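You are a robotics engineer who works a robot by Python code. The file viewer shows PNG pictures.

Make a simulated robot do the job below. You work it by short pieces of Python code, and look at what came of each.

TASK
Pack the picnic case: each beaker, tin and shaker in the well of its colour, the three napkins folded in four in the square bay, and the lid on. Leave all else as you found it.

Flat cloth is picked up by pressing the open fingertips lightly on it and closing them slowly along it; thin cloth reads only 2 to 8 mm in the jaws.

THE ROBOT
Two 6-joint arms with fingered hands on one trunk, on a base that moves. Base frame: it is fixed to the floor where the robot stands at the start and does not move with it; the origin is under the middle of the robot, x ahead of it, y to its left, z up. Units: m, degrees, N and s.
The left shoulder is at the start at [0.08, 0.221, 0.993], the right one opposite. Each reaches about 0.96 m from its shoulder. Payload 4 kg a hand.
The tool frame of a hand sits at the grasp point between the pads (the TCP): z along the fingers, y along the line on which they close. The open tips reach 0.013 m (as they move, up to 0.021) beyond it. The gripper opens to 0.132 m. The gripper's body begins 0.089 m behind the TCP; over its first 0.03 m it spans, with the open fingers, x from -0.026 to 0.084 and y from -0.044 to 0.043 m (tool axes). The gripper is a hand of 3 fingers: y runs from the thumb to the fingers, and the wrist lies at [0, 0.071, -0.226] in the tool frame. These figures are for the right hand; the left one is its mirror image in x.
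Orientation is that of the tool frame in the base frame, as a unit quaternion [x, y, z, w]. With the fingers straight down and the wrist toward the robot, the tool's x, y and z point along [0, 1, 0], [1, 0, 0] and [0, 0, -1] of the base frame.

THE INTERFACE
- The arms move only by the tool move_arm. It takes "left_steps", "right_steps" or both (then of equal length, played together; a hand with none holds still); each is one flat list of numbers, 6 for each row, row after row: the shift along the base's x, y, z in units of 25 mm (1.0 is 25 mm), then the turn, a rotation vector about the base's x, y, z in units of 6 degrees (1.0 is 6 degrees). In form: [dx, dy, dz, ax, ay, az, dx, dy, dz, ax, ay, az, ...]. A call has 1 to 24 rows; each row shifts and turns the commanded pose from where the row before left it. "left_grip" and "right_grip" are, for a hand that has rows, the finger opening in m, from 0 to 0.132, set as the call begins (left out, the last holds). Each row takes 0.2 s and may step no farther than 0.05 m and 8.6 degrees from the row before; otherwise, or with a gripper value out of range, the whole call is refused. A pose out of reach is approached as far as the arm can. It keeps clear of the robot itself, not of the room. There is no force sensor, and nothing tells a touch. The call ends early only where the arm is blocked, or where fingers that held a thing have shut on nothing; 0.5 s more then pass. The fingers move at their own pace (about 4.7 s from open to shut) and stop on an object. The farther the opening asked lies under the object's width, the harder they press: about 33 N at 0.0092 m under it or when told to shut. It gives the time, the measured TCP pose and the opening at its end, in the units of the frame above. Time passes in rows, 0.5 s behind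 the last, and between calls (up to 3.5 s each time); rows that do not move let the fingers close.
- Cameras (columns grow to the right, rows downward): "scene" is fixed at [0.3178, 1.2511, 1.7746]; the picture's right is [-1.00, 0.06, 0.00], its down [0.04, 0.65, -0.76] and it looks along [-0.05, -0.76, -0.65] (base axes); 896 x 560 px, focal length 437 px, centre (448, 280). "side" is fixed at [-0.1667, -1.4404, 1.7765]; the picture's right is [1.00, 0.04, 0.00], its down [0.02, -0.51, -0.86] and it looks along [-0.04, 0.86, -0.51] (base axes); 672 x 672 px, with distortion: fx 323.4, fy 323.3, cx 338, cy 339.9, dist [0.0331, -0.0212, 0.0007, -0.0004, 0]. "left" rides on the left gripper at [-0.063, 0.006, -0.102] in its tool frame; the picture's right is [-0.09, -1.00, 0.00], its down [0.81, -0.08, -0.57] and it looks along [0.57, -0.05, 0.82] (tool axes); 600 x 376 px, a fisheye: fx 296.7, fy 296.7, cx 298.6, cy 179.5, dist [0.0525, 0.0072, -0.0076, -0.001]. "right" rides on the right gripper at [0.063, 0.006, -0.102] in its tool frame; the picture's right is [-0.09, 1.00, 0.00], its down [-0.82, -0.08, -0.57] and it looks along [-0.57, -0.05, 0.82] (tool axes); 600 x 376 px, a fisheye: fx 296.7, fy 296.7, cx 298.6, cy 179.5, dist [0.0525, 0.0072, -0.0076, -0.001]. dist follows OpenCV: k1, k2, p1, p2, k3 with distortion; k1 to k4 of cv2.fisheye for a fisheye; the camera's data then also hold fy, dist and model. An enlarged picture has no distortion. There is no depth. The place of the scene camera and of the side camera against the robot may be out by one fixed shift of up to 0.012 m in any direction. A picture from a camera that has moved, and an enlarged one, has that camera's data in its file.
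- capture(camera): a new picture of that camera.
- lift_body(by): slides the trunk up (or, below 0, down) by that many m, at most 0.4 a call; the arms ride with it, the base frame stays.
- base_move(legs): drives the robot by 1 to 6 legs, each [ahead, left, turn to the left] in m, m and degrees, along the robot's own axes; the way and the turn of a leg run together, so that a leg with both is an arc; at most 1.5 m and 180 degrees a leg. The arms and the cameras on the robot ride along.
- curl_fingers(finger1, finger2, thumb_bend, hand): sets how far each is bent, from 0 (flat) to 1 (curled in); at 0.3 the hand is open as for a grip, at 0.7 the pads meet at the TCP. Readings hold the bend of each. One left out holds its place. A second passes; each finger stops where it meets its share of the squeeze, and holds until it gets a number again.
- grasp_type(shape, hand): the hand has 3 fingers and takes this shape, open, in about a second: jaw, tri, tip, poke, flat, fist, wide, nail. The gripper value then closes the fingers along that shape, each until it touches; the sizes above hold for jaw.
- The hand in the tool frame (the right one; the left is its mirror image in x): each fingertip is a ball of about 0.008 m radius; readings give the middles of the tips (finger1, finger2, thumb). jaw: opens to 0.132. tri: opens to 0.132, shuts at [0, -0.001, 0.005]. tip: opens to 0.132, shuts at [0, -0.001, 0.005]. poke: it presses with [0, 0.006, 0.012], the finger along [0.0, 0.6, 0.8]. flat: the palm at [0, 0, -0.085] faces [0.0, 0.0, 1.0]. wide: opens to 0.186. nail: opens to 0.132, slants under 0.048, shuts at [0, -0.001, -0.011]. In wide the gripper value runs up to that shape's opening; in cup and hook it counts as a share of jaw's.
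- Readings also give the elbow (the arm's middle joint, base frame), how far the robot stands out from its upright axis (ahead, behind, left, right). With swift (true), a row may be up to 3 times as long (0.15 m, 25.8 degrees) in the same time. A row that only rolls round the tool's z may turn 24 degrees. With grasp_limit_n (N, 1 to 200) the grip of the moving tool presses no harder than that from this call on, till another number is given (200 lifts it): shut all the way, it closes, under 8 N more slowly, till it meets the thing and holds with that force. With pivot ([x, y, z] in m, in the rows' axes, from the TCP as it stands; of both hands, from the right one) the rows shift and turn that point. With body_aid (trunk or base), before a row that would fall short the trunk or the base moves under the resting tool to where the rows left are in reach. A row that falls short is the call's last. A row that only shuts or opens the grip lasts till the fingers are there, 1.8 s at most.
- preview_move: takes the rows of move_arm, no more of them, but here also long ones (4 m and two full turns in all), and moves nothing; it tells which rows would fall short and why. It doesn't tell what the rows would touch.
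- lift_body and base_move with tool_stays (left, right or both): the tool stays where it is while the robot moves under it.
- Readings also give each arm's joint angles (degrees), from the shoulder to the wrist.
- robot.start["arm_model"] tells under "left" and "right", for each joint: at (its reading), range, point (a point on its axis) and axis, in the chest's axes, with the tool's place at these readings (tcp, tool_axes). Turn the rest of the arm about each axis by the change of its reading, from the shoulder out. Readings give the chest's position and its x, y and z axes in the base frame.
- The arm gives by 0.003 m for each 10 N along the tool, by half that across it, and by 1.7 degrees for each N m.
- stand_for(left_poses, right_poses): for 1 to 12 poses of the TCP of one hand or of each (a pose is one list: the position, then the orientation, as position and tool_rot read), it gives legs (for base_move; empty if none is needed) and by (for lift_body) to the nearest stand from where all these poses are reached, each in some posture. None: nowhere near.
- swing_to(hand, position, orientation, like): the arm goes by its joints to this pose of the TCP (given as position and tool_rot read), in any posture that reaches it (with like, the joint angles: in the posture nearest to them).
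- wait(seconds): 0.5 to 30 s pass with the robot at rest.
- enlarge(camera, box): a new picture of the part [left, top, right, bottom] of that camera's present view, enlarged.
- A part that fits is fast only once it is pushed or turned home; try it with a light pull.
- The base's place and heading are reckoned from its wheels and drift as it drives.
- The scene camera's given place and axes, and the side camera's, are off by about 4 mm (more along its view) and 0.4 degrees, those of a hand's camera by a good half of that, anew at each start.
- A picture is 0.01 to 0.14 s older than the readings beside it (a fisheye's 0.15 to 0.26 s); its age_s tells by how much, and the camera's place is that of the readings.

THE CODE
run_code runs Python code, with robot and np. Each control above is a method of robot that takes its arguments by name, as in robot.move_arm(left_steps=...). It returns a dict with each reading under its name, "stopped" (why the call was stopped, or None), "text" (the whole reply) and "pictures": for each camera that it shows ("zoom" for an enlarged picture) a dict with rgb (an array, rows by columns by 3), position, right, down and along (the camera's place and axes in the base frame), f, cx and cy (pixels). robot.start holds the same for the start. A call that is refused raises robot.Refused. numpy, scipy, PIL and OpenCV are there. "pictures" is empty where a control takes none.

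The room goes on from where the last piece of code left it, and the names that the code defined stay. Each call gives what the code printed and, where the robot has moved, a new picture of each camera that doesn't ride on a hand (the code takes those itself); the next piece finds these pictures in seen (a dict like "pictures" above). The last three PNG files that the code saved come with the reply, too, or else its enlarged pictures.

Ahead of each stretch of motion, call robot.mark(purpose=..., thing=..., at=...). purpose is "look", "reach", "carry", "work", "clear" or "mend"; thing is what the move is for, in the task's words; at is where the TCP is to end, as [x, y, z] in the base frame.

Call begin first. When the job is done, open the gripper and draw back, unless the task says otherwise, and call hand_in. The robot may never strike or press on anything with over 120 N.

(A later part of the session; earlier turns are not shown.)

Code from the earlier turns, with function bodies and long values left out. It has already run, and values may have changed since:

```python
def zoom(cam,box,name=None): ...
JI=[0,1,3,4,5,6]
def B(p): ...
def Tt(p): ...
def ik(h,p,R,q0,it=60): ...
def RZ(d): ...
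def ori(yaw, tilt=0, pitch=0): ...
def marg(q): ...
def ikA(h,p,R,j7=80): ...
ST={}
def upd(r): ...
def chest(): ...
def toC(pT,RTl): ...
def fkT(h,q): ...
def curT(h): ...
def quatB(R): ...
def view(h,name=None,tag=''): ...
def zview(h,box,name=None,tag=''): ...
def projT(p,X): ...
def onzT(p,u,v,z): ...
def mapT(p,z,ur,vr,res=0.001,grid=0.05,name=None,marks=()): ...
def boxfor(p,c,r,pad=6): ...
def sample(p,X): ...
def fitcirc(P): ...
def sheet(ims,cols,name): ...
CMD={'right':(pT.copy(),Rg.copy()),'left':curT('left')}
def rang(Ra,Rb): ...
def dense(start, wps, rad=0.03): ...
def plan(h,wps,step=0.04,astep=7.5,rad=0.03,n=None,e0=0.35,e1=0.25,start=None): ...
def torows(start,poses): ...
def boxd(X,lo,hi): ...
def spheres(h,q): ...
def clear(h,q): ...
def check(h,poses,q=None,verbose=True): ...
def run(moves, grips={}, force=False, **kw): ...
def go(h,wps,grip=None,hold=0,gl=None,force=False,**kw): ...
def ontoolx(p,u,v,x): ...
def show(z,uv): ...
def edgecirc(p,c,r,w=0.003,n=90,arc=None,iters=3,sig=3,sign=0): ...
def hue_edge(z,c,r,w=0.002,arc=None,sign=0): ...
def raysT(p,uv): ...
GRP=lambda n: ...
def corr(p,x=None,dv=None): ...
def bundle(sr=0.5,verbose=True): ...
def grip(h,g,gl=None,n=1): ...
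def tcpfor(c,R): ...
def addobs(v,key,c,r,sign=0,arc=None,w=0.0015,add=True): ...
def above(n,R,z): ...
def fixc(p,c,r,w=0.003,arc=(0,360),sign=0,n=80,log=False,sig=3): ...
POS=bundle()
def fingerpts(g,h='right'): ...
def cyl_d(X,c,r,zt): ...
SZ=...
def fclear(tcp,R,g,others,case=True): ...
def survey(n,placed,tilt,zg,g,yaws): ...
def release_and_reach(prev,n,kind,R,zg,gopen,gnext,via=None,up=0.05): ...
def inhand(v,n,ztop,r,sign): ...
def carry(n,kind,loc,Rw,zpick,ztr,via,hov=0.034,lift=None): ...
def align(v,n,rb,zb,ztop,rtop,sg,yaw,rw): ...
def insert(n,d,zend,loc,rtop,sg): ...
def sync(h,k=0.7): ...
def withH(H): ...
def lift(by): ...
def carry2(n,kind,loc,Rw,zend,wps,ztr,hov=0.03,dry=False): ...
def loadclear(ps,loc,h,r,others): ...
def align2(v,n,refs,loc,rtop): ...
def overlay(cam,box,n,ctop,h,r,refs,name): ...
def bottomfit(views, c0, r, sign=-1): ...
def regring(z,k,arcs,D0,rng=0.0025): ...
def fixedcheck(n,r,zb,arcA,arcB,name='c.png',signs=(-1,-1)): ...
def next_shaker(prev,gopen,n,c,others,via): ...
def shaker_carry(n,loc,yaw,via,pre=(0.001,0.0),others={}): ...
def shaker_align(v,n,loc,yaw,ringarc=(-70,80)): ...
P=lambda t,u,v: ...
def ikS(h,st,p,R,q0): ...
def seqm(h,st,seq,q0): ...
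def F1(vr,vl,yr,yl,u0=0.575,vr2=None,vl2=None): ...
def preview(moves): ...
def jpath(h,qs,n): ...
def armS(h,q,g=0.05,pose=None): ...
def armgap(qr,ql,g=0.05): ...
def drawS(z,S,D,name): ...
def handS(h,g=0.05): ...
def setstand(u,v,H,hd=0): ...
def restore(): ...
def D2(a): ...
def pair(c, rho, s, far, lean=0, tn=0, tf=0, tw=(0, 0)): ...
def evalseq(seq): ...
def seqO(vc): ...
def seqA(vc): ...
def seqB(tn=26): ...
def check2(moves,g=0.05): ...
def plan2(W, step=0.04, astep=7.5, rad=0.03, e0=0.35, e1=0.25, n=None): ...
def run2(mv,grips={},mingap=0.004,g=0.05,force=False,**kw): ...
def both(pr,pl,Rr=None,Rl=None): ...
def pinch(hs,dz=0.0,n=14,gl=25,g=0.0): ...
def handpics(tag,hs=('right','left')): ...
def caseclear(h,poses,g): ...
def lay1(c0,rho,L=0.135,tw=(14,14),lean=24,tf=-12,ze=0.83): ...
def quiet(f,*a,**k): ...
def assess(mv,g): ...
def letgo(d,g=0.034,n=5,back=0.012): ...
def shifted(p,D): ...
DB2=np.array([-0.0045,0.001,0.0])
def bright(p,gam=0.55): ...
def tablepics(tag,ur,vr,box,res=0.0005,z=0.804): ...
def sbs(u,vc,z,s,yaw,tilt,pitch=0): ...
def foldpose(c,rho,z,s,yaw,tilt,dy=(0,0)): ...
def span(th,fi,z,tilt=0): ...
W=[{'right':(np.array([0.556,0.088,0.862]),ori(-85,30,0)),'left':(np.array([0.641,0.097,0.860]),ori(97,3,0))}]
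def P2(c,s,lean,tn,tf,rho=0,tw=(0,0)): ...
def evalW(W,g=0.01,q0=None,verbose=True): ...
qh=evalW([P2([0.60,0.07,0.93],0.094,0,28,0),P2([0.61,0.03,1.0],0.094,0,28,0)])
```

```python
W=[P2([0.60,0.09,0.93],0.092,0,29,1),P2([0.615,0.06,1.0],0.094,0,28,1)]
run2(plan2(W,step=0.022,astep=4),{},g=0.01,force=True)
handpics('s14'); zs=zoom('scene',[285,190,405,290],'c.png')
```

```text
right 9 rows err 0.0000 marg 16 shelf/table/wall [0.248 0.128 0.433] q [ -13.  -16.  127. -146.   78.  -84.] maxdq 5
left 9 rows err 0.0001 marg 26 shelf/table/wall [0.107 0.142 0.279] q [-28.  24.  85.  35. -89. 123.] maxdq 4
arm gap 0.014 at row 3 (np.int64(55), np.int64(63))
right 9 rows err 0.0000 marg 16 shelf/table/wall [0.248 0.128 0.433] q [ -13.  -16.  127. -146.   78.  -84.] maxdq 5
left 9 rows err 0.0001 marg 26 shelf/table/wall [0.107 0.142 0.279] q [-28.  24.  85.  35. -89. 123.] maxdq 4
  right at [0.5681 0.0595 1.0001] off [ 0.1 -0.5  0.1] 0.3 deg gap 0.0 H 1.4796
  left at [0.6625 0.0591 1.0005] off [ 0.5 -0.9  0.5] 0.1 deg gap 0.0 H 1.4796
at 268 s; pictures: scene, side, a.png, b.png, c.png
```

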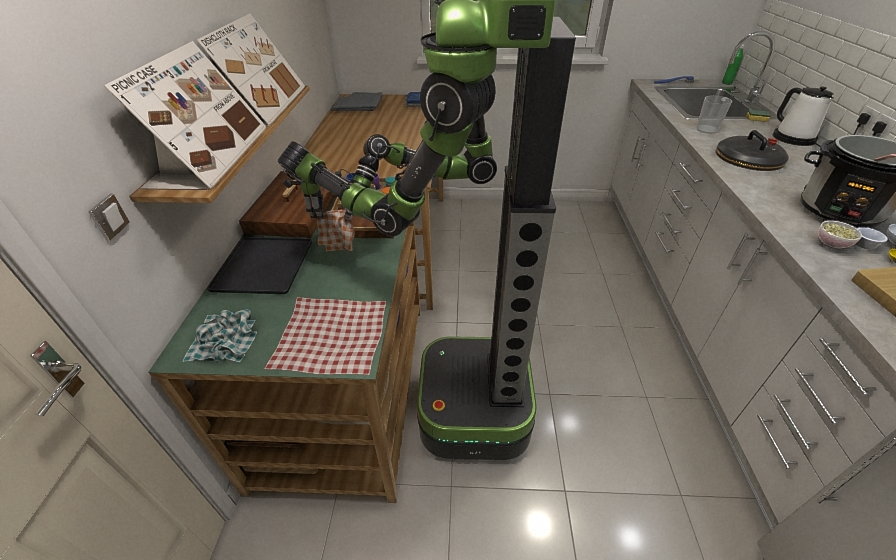

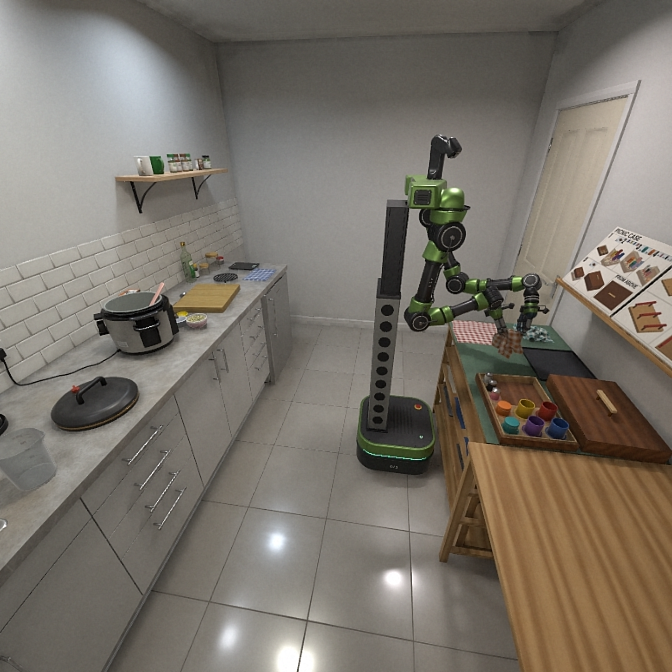

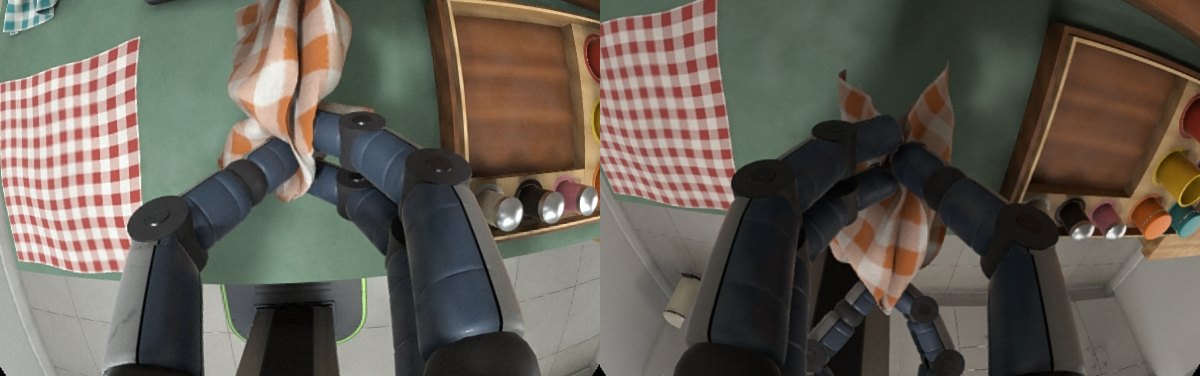

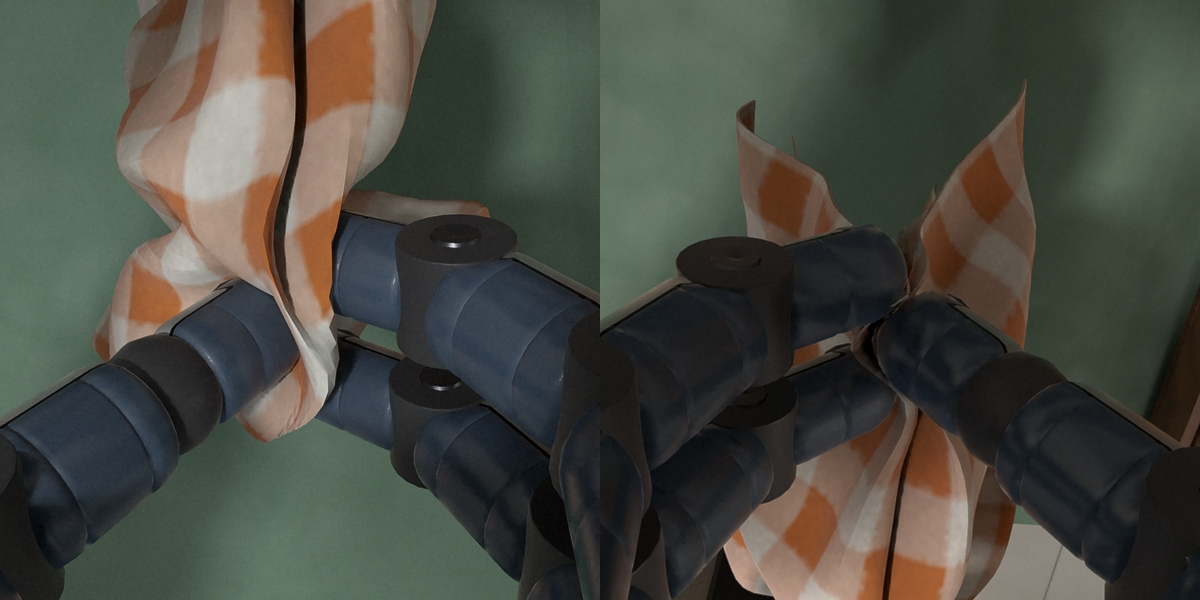

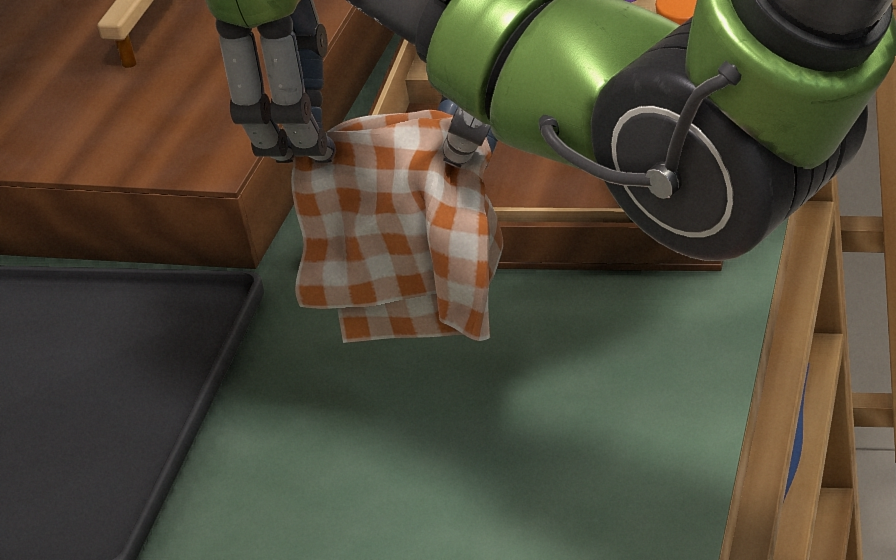

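```python
s_=shifted(zs,DB2)
zd=zoom('side',[480,315,540,370],'b.png')
r=upd(robot.base_move(legs=[[0.0,-0.168,0.0]]))
for h in CMD: print(h,curT(h)[0],rang(curT(h)[1],CMD[h][1]))
print(ST['robot x, y, heading'],Tt(ST['chest position']))
SAVE={k:ST[k] for k in ('chest position','chest axes')}
for h in CMD: CMD[h]=curT(h)
handpics('s15'); zs=zoom('scene',[295,170,405,260],'c.png'); zd=zoom('side',[485,330,565,410],'b.png')
```

```text
right [ 0.5701 -0.1068  1.0001] 0.3100111612722115
left [ 0.6645 -0.1072  1.0007] 0.2300836658010828
[0.1221, -0.034, -5.6] [ 0.1256 -0.0193  1.4796]
at 271 s; pictures: scene, side, a.png, c.png, b.png
```

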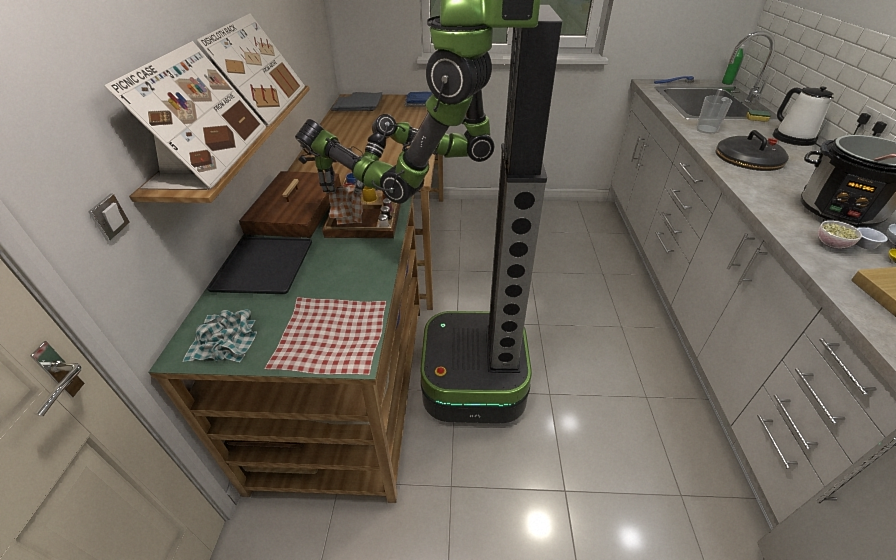

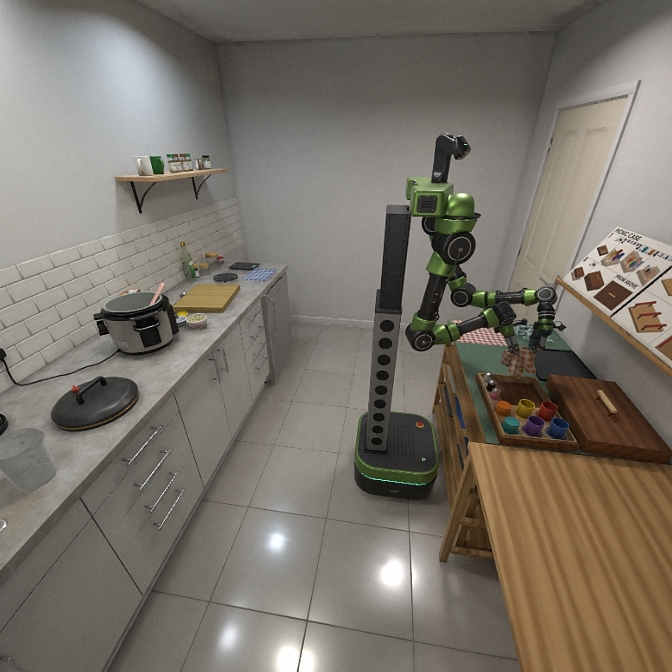

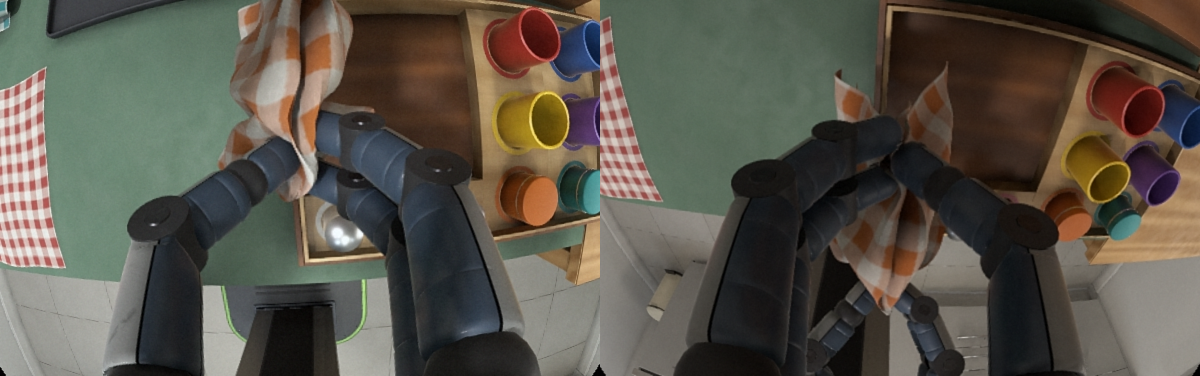

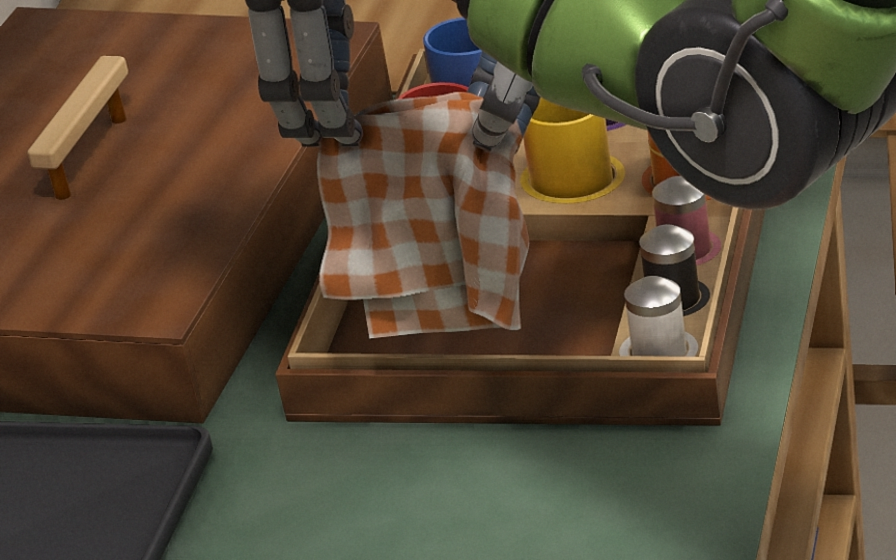

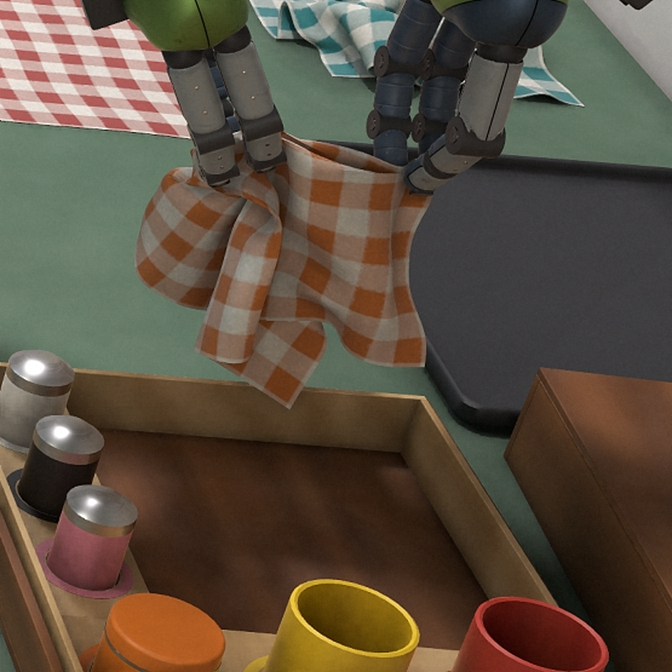

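```python
for H_ in (1.48,1.435):
    setstand(0.1256,-0.0193,H_,0.4); print('H',H_)
    evalW([P2([0.622,-0.107,0.955],0.094,0,28,1),P2([0.622,-0.17,0.925],0.094,3,27,1),P2([0.622,-0.23,0.875],0.094,8,25,2)],q0=qh)
    for v_,z_,ln in [(-0.255,0.84,8),(-0.255,0.84,15),(-0.26,0.845,15),(-0.26,0.835,20)]:
        print(v_,z_,ln); evalW([P2([0.622,v_,z_],0.094,ln,25,2)],g=0.03,q0=qh)
restore()
print(SZ,POS)
```

```text
H 1.48
r e0.000 m19 [-13, -17, 120, -145, 71, -89] (0.0803, 'white') l e0.000 m32 [-27, 24, 77, 36, -83, 118] (0.0928, 'case') gap 0.014
r e0.000 m21 [-2, -18, 117, -142, 76, -100] (0.0586, 'black') l e0.000 m42 [-32, 28, 65, 38, -72, 117] (0.0696, 'case') gap 0.012
r e0.000 m20 [7, -16, 109, -144, 77, -111] (0.0351, 'pink') l e0.000 m38 [-35, 36, 40, 48, -57, 106] (0.0309, 'case') gap 0.010
-0.255 0.84 8
r e0.000 m21 [12, -15, 102, -142, 76, -118] (0.009, 'case') l e0.015 m17 [-37, 45, 19, 54, -47, 96] (0.0089, 'red') gap 0.004
-0.255 0.84 15
r e0.000 m13 [7, -16, 103, -150, 72, -114] (0.0098, 'case') l e0.011 m16 [-35, 44, 18, 66, -48, 85] (0.0134, 'case') gap 0.006
-0.26 0.845 15
r e0.000 m14 [8, -16, 104, -150, 73, -114] (0.0094, 'case') l e0.027 m14 [-36, 45, 16, 66, -48, 85] (0.0109, 'red') gap 0.007
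-0.26 0.835 20
r e0.000 m8 [4, -16, 102, -156, 70, -112] (0.0039, 'case') l e0.014 m17 [-34, 42, 19, 73, -49, 79] (0.0078, 'case') gap 0.003
H 1.435
r e0.000 m17 [-13, -15, 127, -146, 78, -84] (0.0803, 'white') l e0.000 m26 [-27, 25, 83, 35, -88, 123] (0.0928, 'case') gap 0.014
r e0.000 m20 [-2, -17, 124, -143, 82, -96] (0.0586, 'black') l e0.000 m37 [-32, 28, 72, 37, -78, 121] (0.0696, 'case') gap 0.012
r e0.000 m19 [7, -16, 116, -145, 83, -106] (0.0351, 'pink') l e0.000 m50 [-35, 34, 53, 44, -64, 114] (0.0309, 'case') gap 0.010
-0.255 0.84 8
r e0.000 m20 [12, -16, 110, -143, 82, -114] (0.009, 'case') l e0.000 m33 [-37, 40, 36, 48, -55, 106] (0.0089, 'red') gap 0.010
-0.255 0.84 15
r e0.000 m12 [7, -16, 111, -151, 78, -110] (0.0098, 'case') l e0.000 m37 [-35, 37, 39, 57, -55, 100] (0.0134, 'case') gap 0.010
-0.26 0.845 15
r e0.000 m13 [8, -16, 112, -151, 80, -111] (0.0094, 'case') l e0.000 m37 [-36, 37, 39, 57, -55, 101] (0.0109, 'red') gap 0.010
-0.26 0.835 20
r e0.000 m7 [4, -16, 110, -157, 76, -108] (0.0039, 'case') l e0.000 m34 [-34, 37, 36, 65, -54, 92] (0.0078, 'case') gap 0.010
{'red': (0.0276, 0.883), 'blue': (0.0276, 0.883), 'yellow': (0.0276, 0.883), 'purple': (0.0276, 0.883), 'orange': (0.026, 0.8675), 'teal': (0.026, 0.8675), 'pink': (0.017, 0.873), 'black': (0.017, 0.873), 'white': (0.017, 0.873)} {'tblack': array([0.8161, 0.1794, 0.8684]), 'tblue': array([0.8966, 0.0881, 0.8819]), 'torange': array([ 0.8952, -0.0017,  0.8663]), 'tpurple': array([0.9783, 0.087 , 0.8819]), 'tred': array([ 0.9771, -0.0027,  0.8819]), 'tteal': array([0.8974, 0.1773, 0.8663]), 'twhite': array([ 0.8139, -0.0004,  0.8684]), 'tyellow': array([0.9794, 0.1767, 0.8819]), 'wblack': array([ 0.496 , -0.1934,  0.8248]), 'wblue': array([ 0.6728, -0.4394,  0.8248]), 'worange': array([ 0.5043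, -0.345 ,  0.8248]), 'wpink': array([ 0.4965, -0.2541,  0.8248]), 'wpurple': array([ 0.587 , -0.4403,  0.8248]), 'wred': array([ 0.672 , -0.3437,  0.8248]), 'wteal': array([ 0.5051, -0.4409,  0.8248]), 'wwhite': array([ 0.4955, -0.1326,  0.8248]), 'wyellow': array([ 0.5863, -0.3444,  0.8248]), 'tpink': array([0.815 , 0.0895, 0.8684])}
at 271 s; pictures: none, as the robot has not moved
```

```python
robot.mark(purpose='carry',thing='orange napkin',at=B([0.575,-0.255,0.84]).tolist())
lift(-0.042); SAVE={k:ST[k] for k in ('chest position','chest axes')}
W=[P2([0.620,-0.135,0.952],0.094,1,28,1),P2([0.622,-0.165,0.935],0.094,3,27,1)]
run2(plan2(W,step=0.012,astep=3),{},g=0.01,force=True)
handpics('s16'); zs=zoom('scene',[300,175,400,245],'c.png'); zd=zoom('side',[485,340,565,420],'b.png')
```

```text
right off [ 0.1 -0.7 -0.2]
left off [-0.8 -0.9 -0.1]
right 8 rows err 0.0001 marg 18 shelf/table/wall [0.256 0.194 0.424] q [  -3.  -16.  125. -144.   82.  -94.] maxdq 2
left 8 rows err 0.0001 marg 27 shelf/table/wall [0.106 0.207 0.272] q [-32.  28.  74.  37. -79. 122.] maxdq 2
arm gap 0.012 at row 7 (np.int64(55), np.int64(63))
right 8 rows err 0.0001 marg 18 shelf/table/wall [0.256 0.194 0.424] q [  -3.  -16.  125. -144.   82.  -94.] maxdq 2
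left 8 rows err 0.0001 marg 27 shelf/table/wall [0.106 0.207 0.272] q [-32.  28.  74.  37. -79. 122.] maxdq 2
  right at [ 0.5752 -0.166   0.9345] off [ 0.2 -1.  -0.5] 0.4 deg gap 0.0 H 1.438
  left at [ 0.6691 -0.1656  0.9347] off [ 0.1 -0.6 -0.3] 0.1 deg gap 0.0 H 1.438
at 276 s; pictures: scene, side, a.png, c.png, b.png
```

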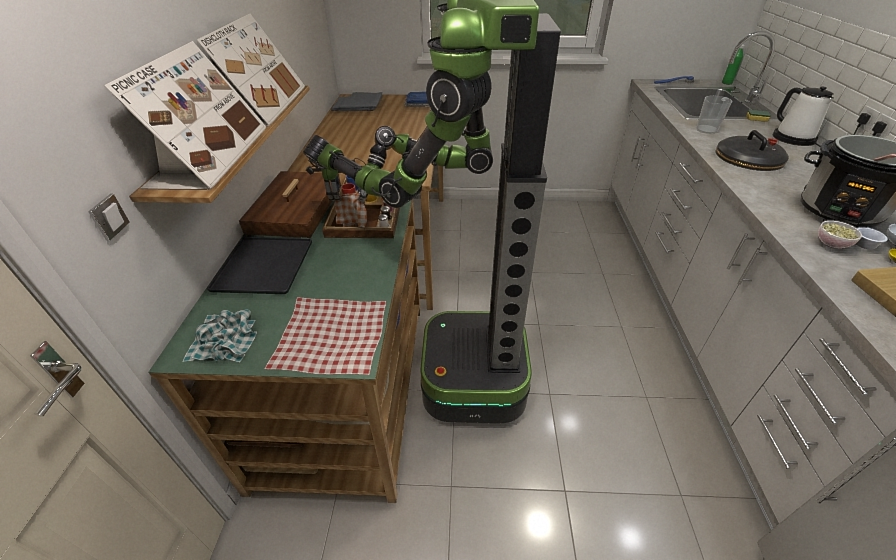

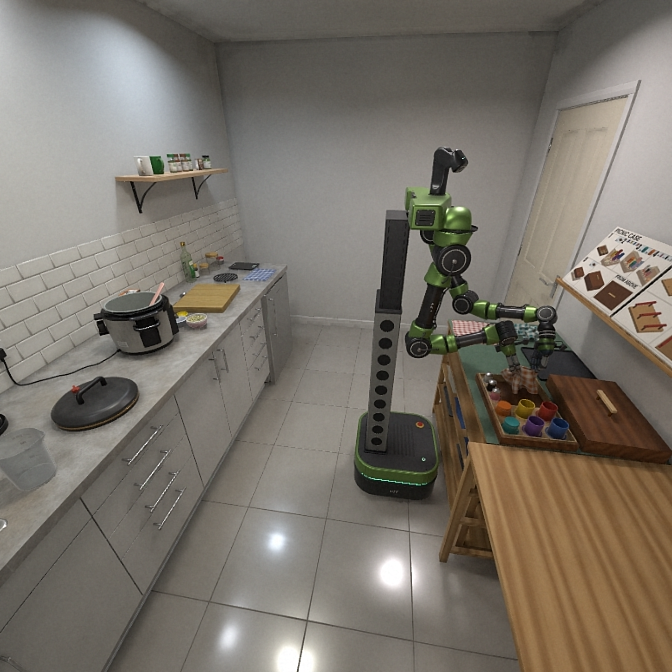

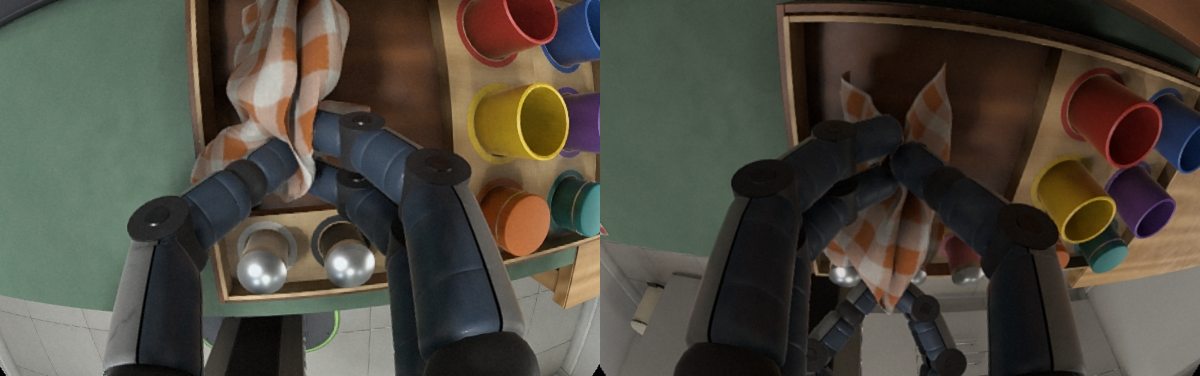

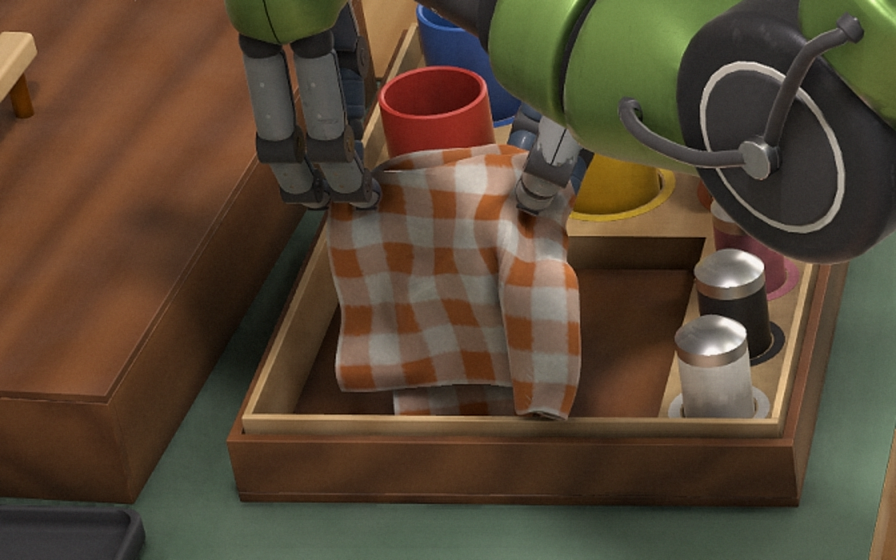

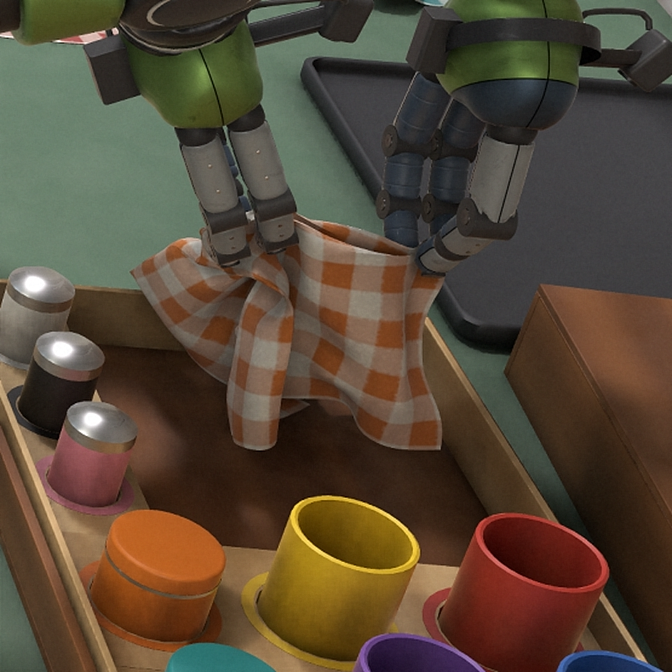

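```python
W=[P2([0.622,-0.160,0.915],0.094,-24,27,1),P2([0.622,-0.205,0.903],0.094,-18,26,2)]
evalW(W+[P2([0.622,-0.24,0.87],0.094,-3,25,2),P2([0.622,-0.258,0.84],0.094,9,25,2)])
mv=plan2(W,step=0.012,astep=5,rad=0.012); print(assess(mv,0.01))
run2(mv,{},g=0.01)
handpics('s17'); zs=zoom('scene',[300,175,400,245],'c.png'); zd=zoom('side',[485,345,565,425],'b.png')
```

```text
r e0.000 m29 [14, -16, 113, -112, 85, -107] (0.0467, 'black') l e0.000 m32 [-40, 39, 53, 13, -83, 129] (0.0663, 'case') gap 0.012
r e0.000 m23 [20, -15, 112, -117, 91, -110] (0.0427, 'pink') l e0.000 m40 [-41, 44, 43, 18, -74, 129] (0.0571, 'case') gap 0.012
r e0.000 m26 [17, -15, 112, -132, 88, -113] (0.0325, 'yellow') l e0.000 m38 [-39, 41, 41, 33, -63, 119] (0.0295, 'case') gap 0.010
r e0.000 m19 [12, -16, 110, -144, 81, -114] (0.0137, 'case') l e0.000 m32 [-37, 41, 34, 50, -54, 104] (0.0128, 'red') gap 0.010
{'right': (np.float64(0.0001), 22, (0.0427, 'pink')), 'left': (np.float64(0.0001), 32, (0.0571, 'case'))}
right 12 rows err 0.0001 marg 23 shelf/table/wall [0.258 0.158 0.422] q [  20.  -15.  112. -117.   91. -110.] maxdq 6
left 12 rows err 0.0001 marg 32 shelf/table/wall [0.103 0.169 0.27 ] q [-41.  44.  43.  18. -74. 129.] maxdq 5
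arm gap 0.012 at row 5 (np.int64(55), np.int64(63))
right 12 rows err 0.0001 marg 23 shelf/table/wall [0.258 0.158 0.422] q [  20.  -15.  112. -117.   91. -110.] maxdq 6
left 12 rows err 0.0001 marg 32 shelf/table/wall [0.103 0.169 0.27 ] q [-41.  44.  43.  18. -74. 129.] maxdq 5
  right at [ 0.5749 -0.2053  0.9027] off [-0.1 -0.3 -0.3] 0.3 deg gap 0.0 H 1.438
  left at [ 0.6688 -0.2056  0.903 ] off [-0.2 -0.6  0. ] 0.3 deg gap 0.0 H 1.438
at 279 s; pictures: scene, side, a.png, c.png, b.png
```

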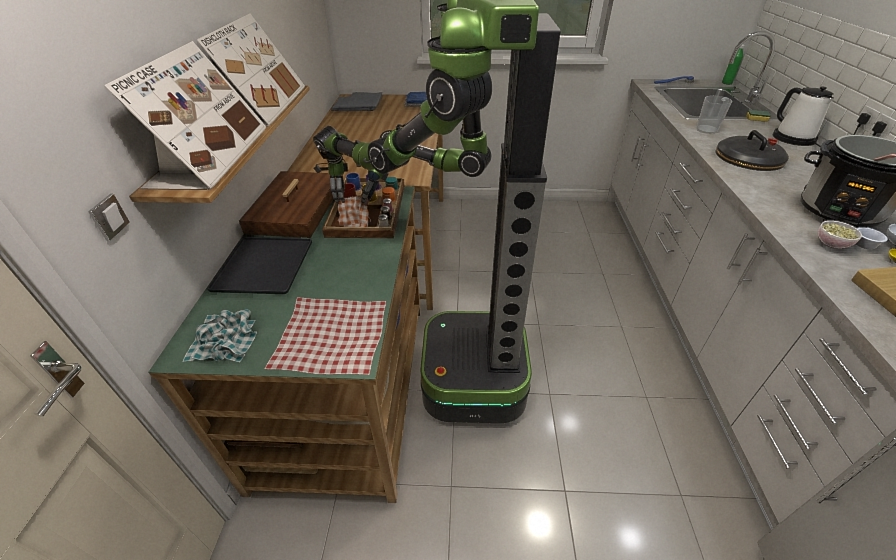

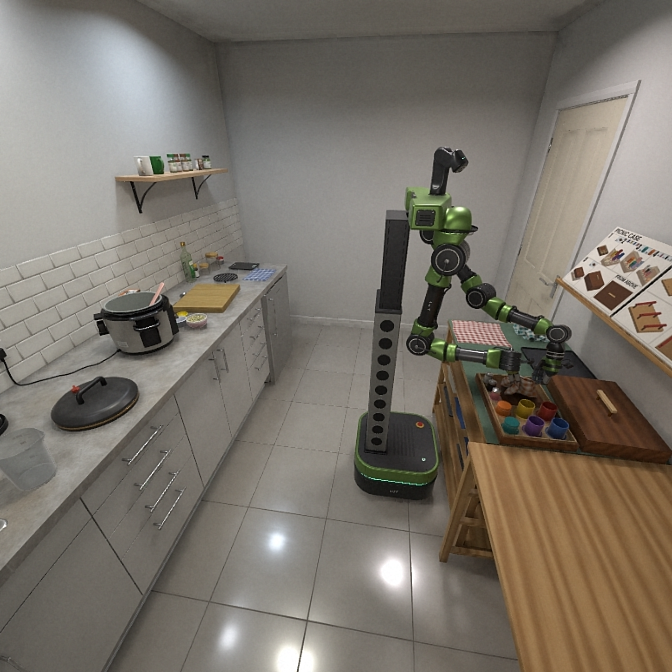

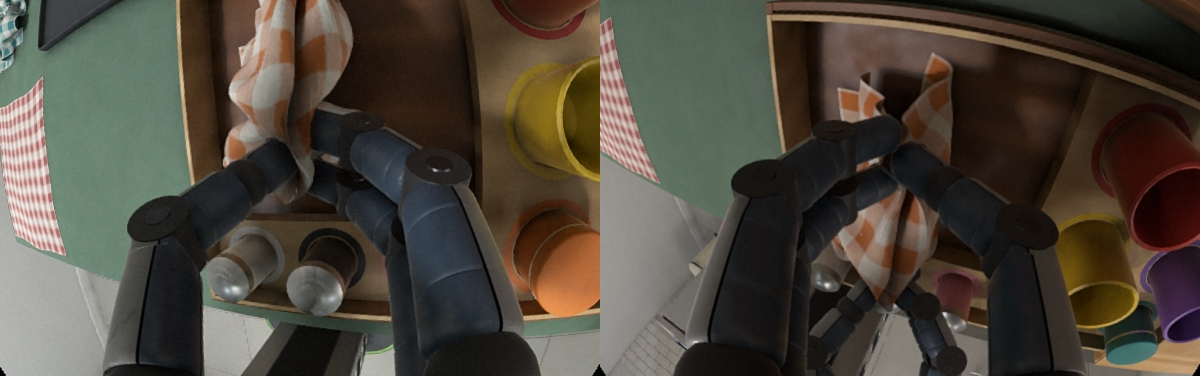

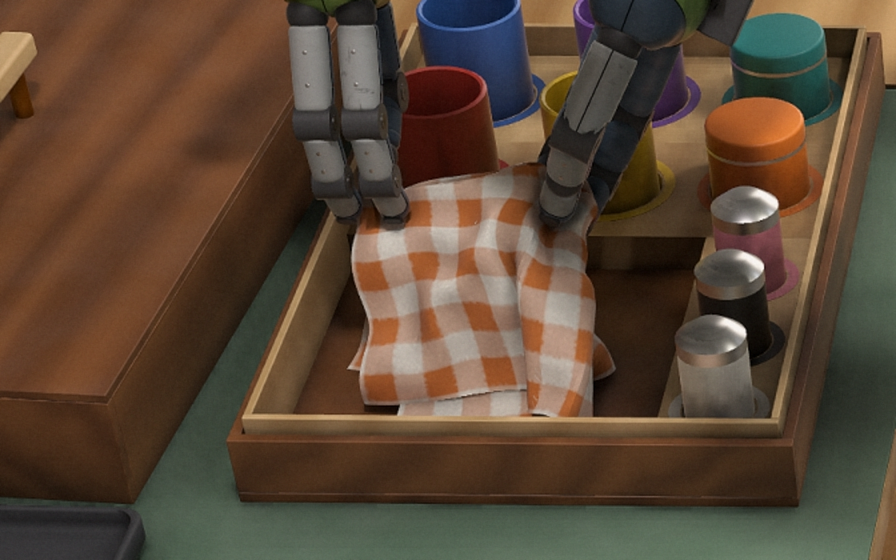

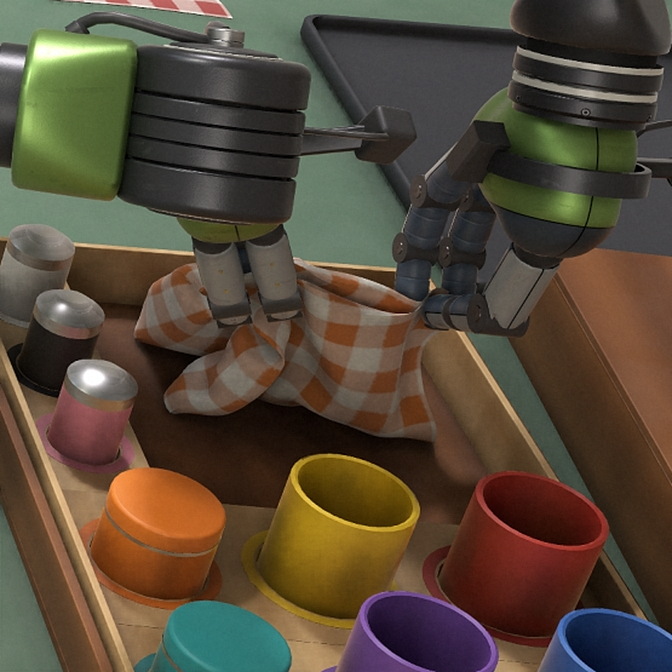

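```python
W=[P2([0.624,-0.245,0.888],0.094,-5,25,2),P2([0.624,-0.262,0.868],0.094,6,25,2),P2([0.624,-0.260,0.838],0.094,11,25,2)]
mv=plan2(W,step=0.012,astep=4,rad=0.012); print({h:caseclear(h,mv[h],0.01) for h in mv},{h:caseclear(h,mv[h][-1:],0.028) for h in mv})
if min(caseclear(h,mv[h],0.01)[0] for h in mv)>0.006:
    run2(mv,{},g=0.01)
    handpics('s18'); zs=zoom('scene',[300,175,400,245],'c.png'); zd=zoom('side',[485,345,565,425],'b.png')
```

```text
{'right': (0.0112, 'case'), 'left': (0.0123, 'red')} {'right': (0.0047, 'case'), 'left': (0.0071, 'red')}
right 11 rows err 0.0001 marg 18 shelf/table/wall [0.274 0.097 0.418] q [  11.  -15.  109. -146.   80. -113.] maxdq 4
left 11 rows err 0.0000 marg 31 shelf/table/wall [0.104 0.108 0.268] q [-37.  41.  33.  53. -53. 101.] maxdq 5
arm gap 0.010 at row 7 (np.int64(55), np.int64(61))
right 11 rows err 0.0001 marg 18 shelf/table/wall [0.274 0.097 0.418] q [  11.  -15.  109. -146.   80. -113.] maxdq 4
left 11 rows err 0.0000 marg 31 shelf/table/wall [0.104 0.108 0.268] q [-37.  41.  33.  53. -53. 101.] maxdq 5
  right at [ 0.5768 -0.2598  0.8378] off [-0.2  0.2 -0.2] 0.2 deg gap 0.0 H 1.438
  left at [ 0.6702 -0.2599  0.8378] off [-0.8  0.1 -0.2] 0.3 deg gap 0.0 H 1.438
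at 282 s; pictures: scene, side, a.png, c.png, b.png
```

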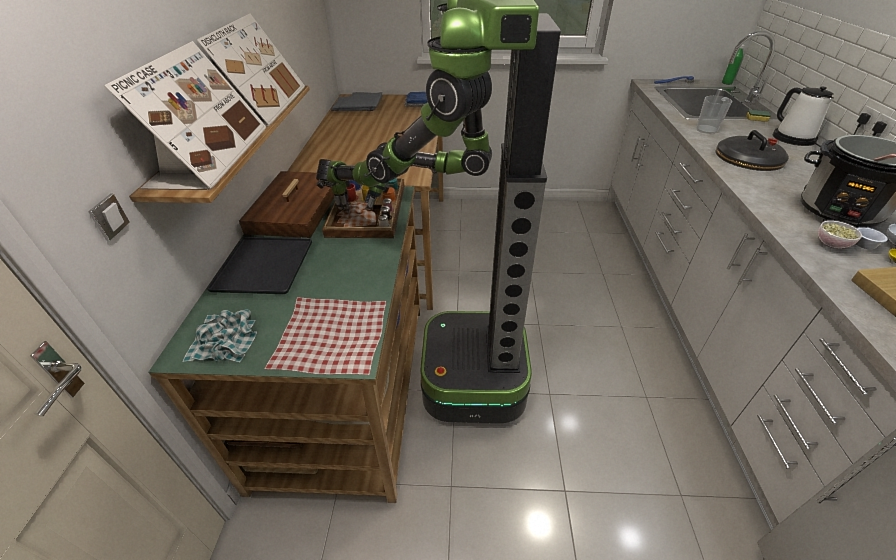

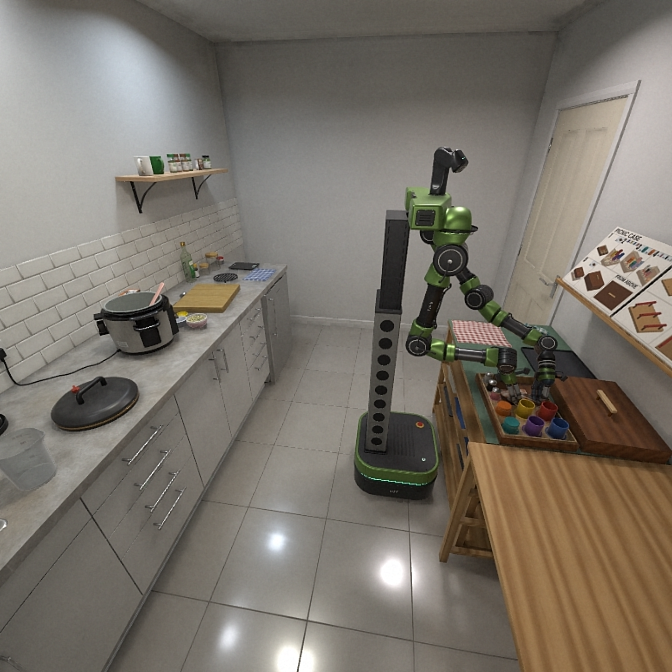

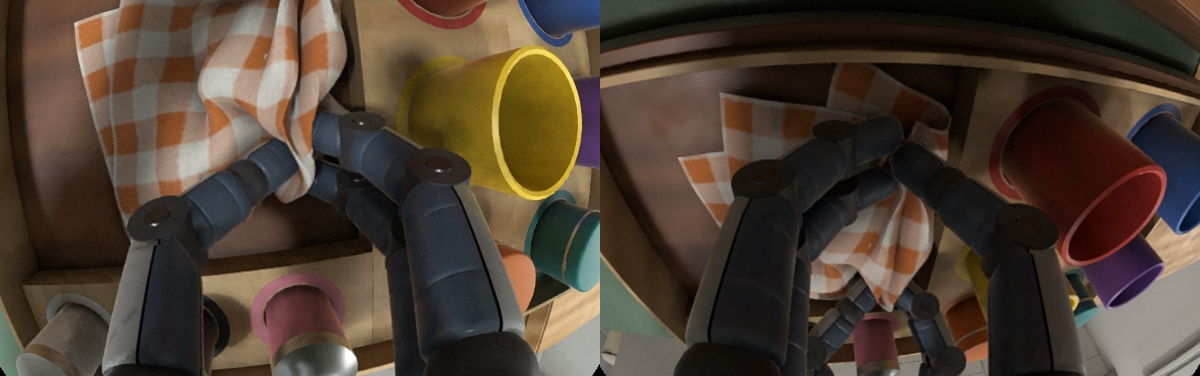

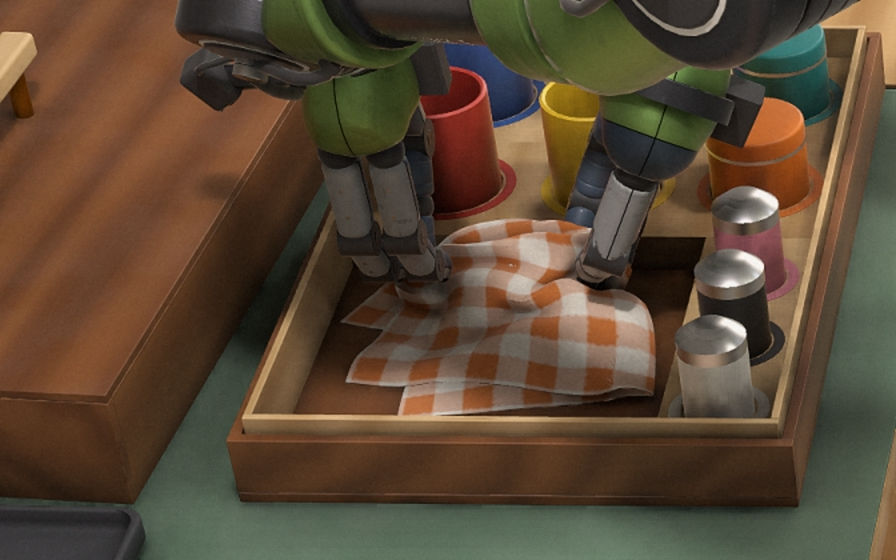

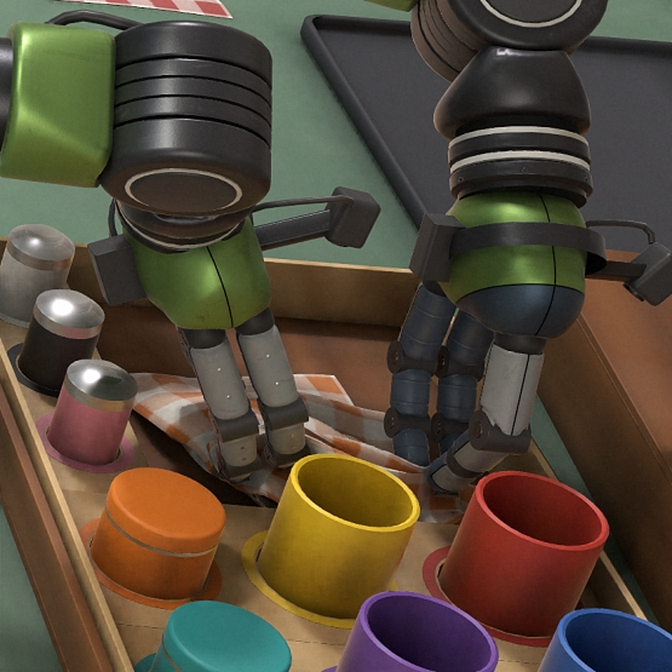

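```python
robot.mark(purpose='mend',thing='orange napkin (lowest layer lay short)',at=B([0.577,-0.25,0.84]).tolist())
W=[P2([0.624,-0.235,0.885],0.095,4,25,2),P2([0.622,-0.185,0.995],0.095,-4,26,2),P2([0.620,-0.06,1.0],0.095,-8,27,2),P2([0.618,-0.035,0.955],0.095,-10,27,2),P2([0.618,-0.10,0.928],0.095,-10,27,2),P2([0.618,-0.15,0.898],0.095,-8,26,2)]
mv=plan2(W,step=0.024,astep=4,rad=0.025); print({h:caseclear(h,mv[h],0.01) for h in mv})
g_,Q=check2(mv,0.01)
if min(caseclear(h,mv[h],0.01)[0] for h in mv)>0.006 and min(marg(q) for h in Q for q in Q[h])>6:
    run2(mv,{},g=0.01)
    handpics('s19'); zs=zoom('scene',[300,185,400,255],'c.png'); zd=zoom('side',[485,340,565,420],'b.png')
```

```text
{'right': (0.0205, 'case'), 'left': (0.0184, 'red')}
right 22 rows err 0.0000 marg 15 shelf/table/wall [0.239 0.107 0.418] q [   2.  -18.  117. -131.   78. -101.] maxdq 5
left 22 rows err 0.0001 marg 15 shelf/table/wall [0.097 0.118 0.268] q [-34.  30.  66.  28. -80. 123.] maxdq 7
arm gap 0.010 at row 0 (np.int64(55), np.int64(61))
right 22 rows err 0.0000 marg 15 shelf/table/wall [0.239 0.107 0.418] q [   2.  -18.  117. -131.   78. -101.] maxdq 5
left 22 rows err 0.0001 marg 15 shelf/table/wall [0.097 0.118 0.268] q [-34.  30.  66.  28. -80. 123.] maxdq 7
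arm gap 0.010 at row 0 (np.int64(55), np.int64(61))
right 22 rows err 0.0000 marg 15 shelf/table/wall [0.239 0.107 0.418] q [   2.  -18.  117. -131.   78. -101.] maxdq 5
left 22 rows err 0.0001 marg 15 shelf/table/wall [0.097 0.118 0.268] q [-34.  30.  66.  28. -80. 123.] maxdq 7
  right at [ 0.5699 -0.1491  0.8971] off [-0.6  0.9 -0.9] 0.3 deg gap 0.0 H 1.438
  left at [ 0.6649 -0.1503  0.8985] off [-0.6 -0.3  0.5] 0.2 deg gap 0.0 H 1.438
at 287 s; pictures: scene, side, a.png, c.png, b.png
```

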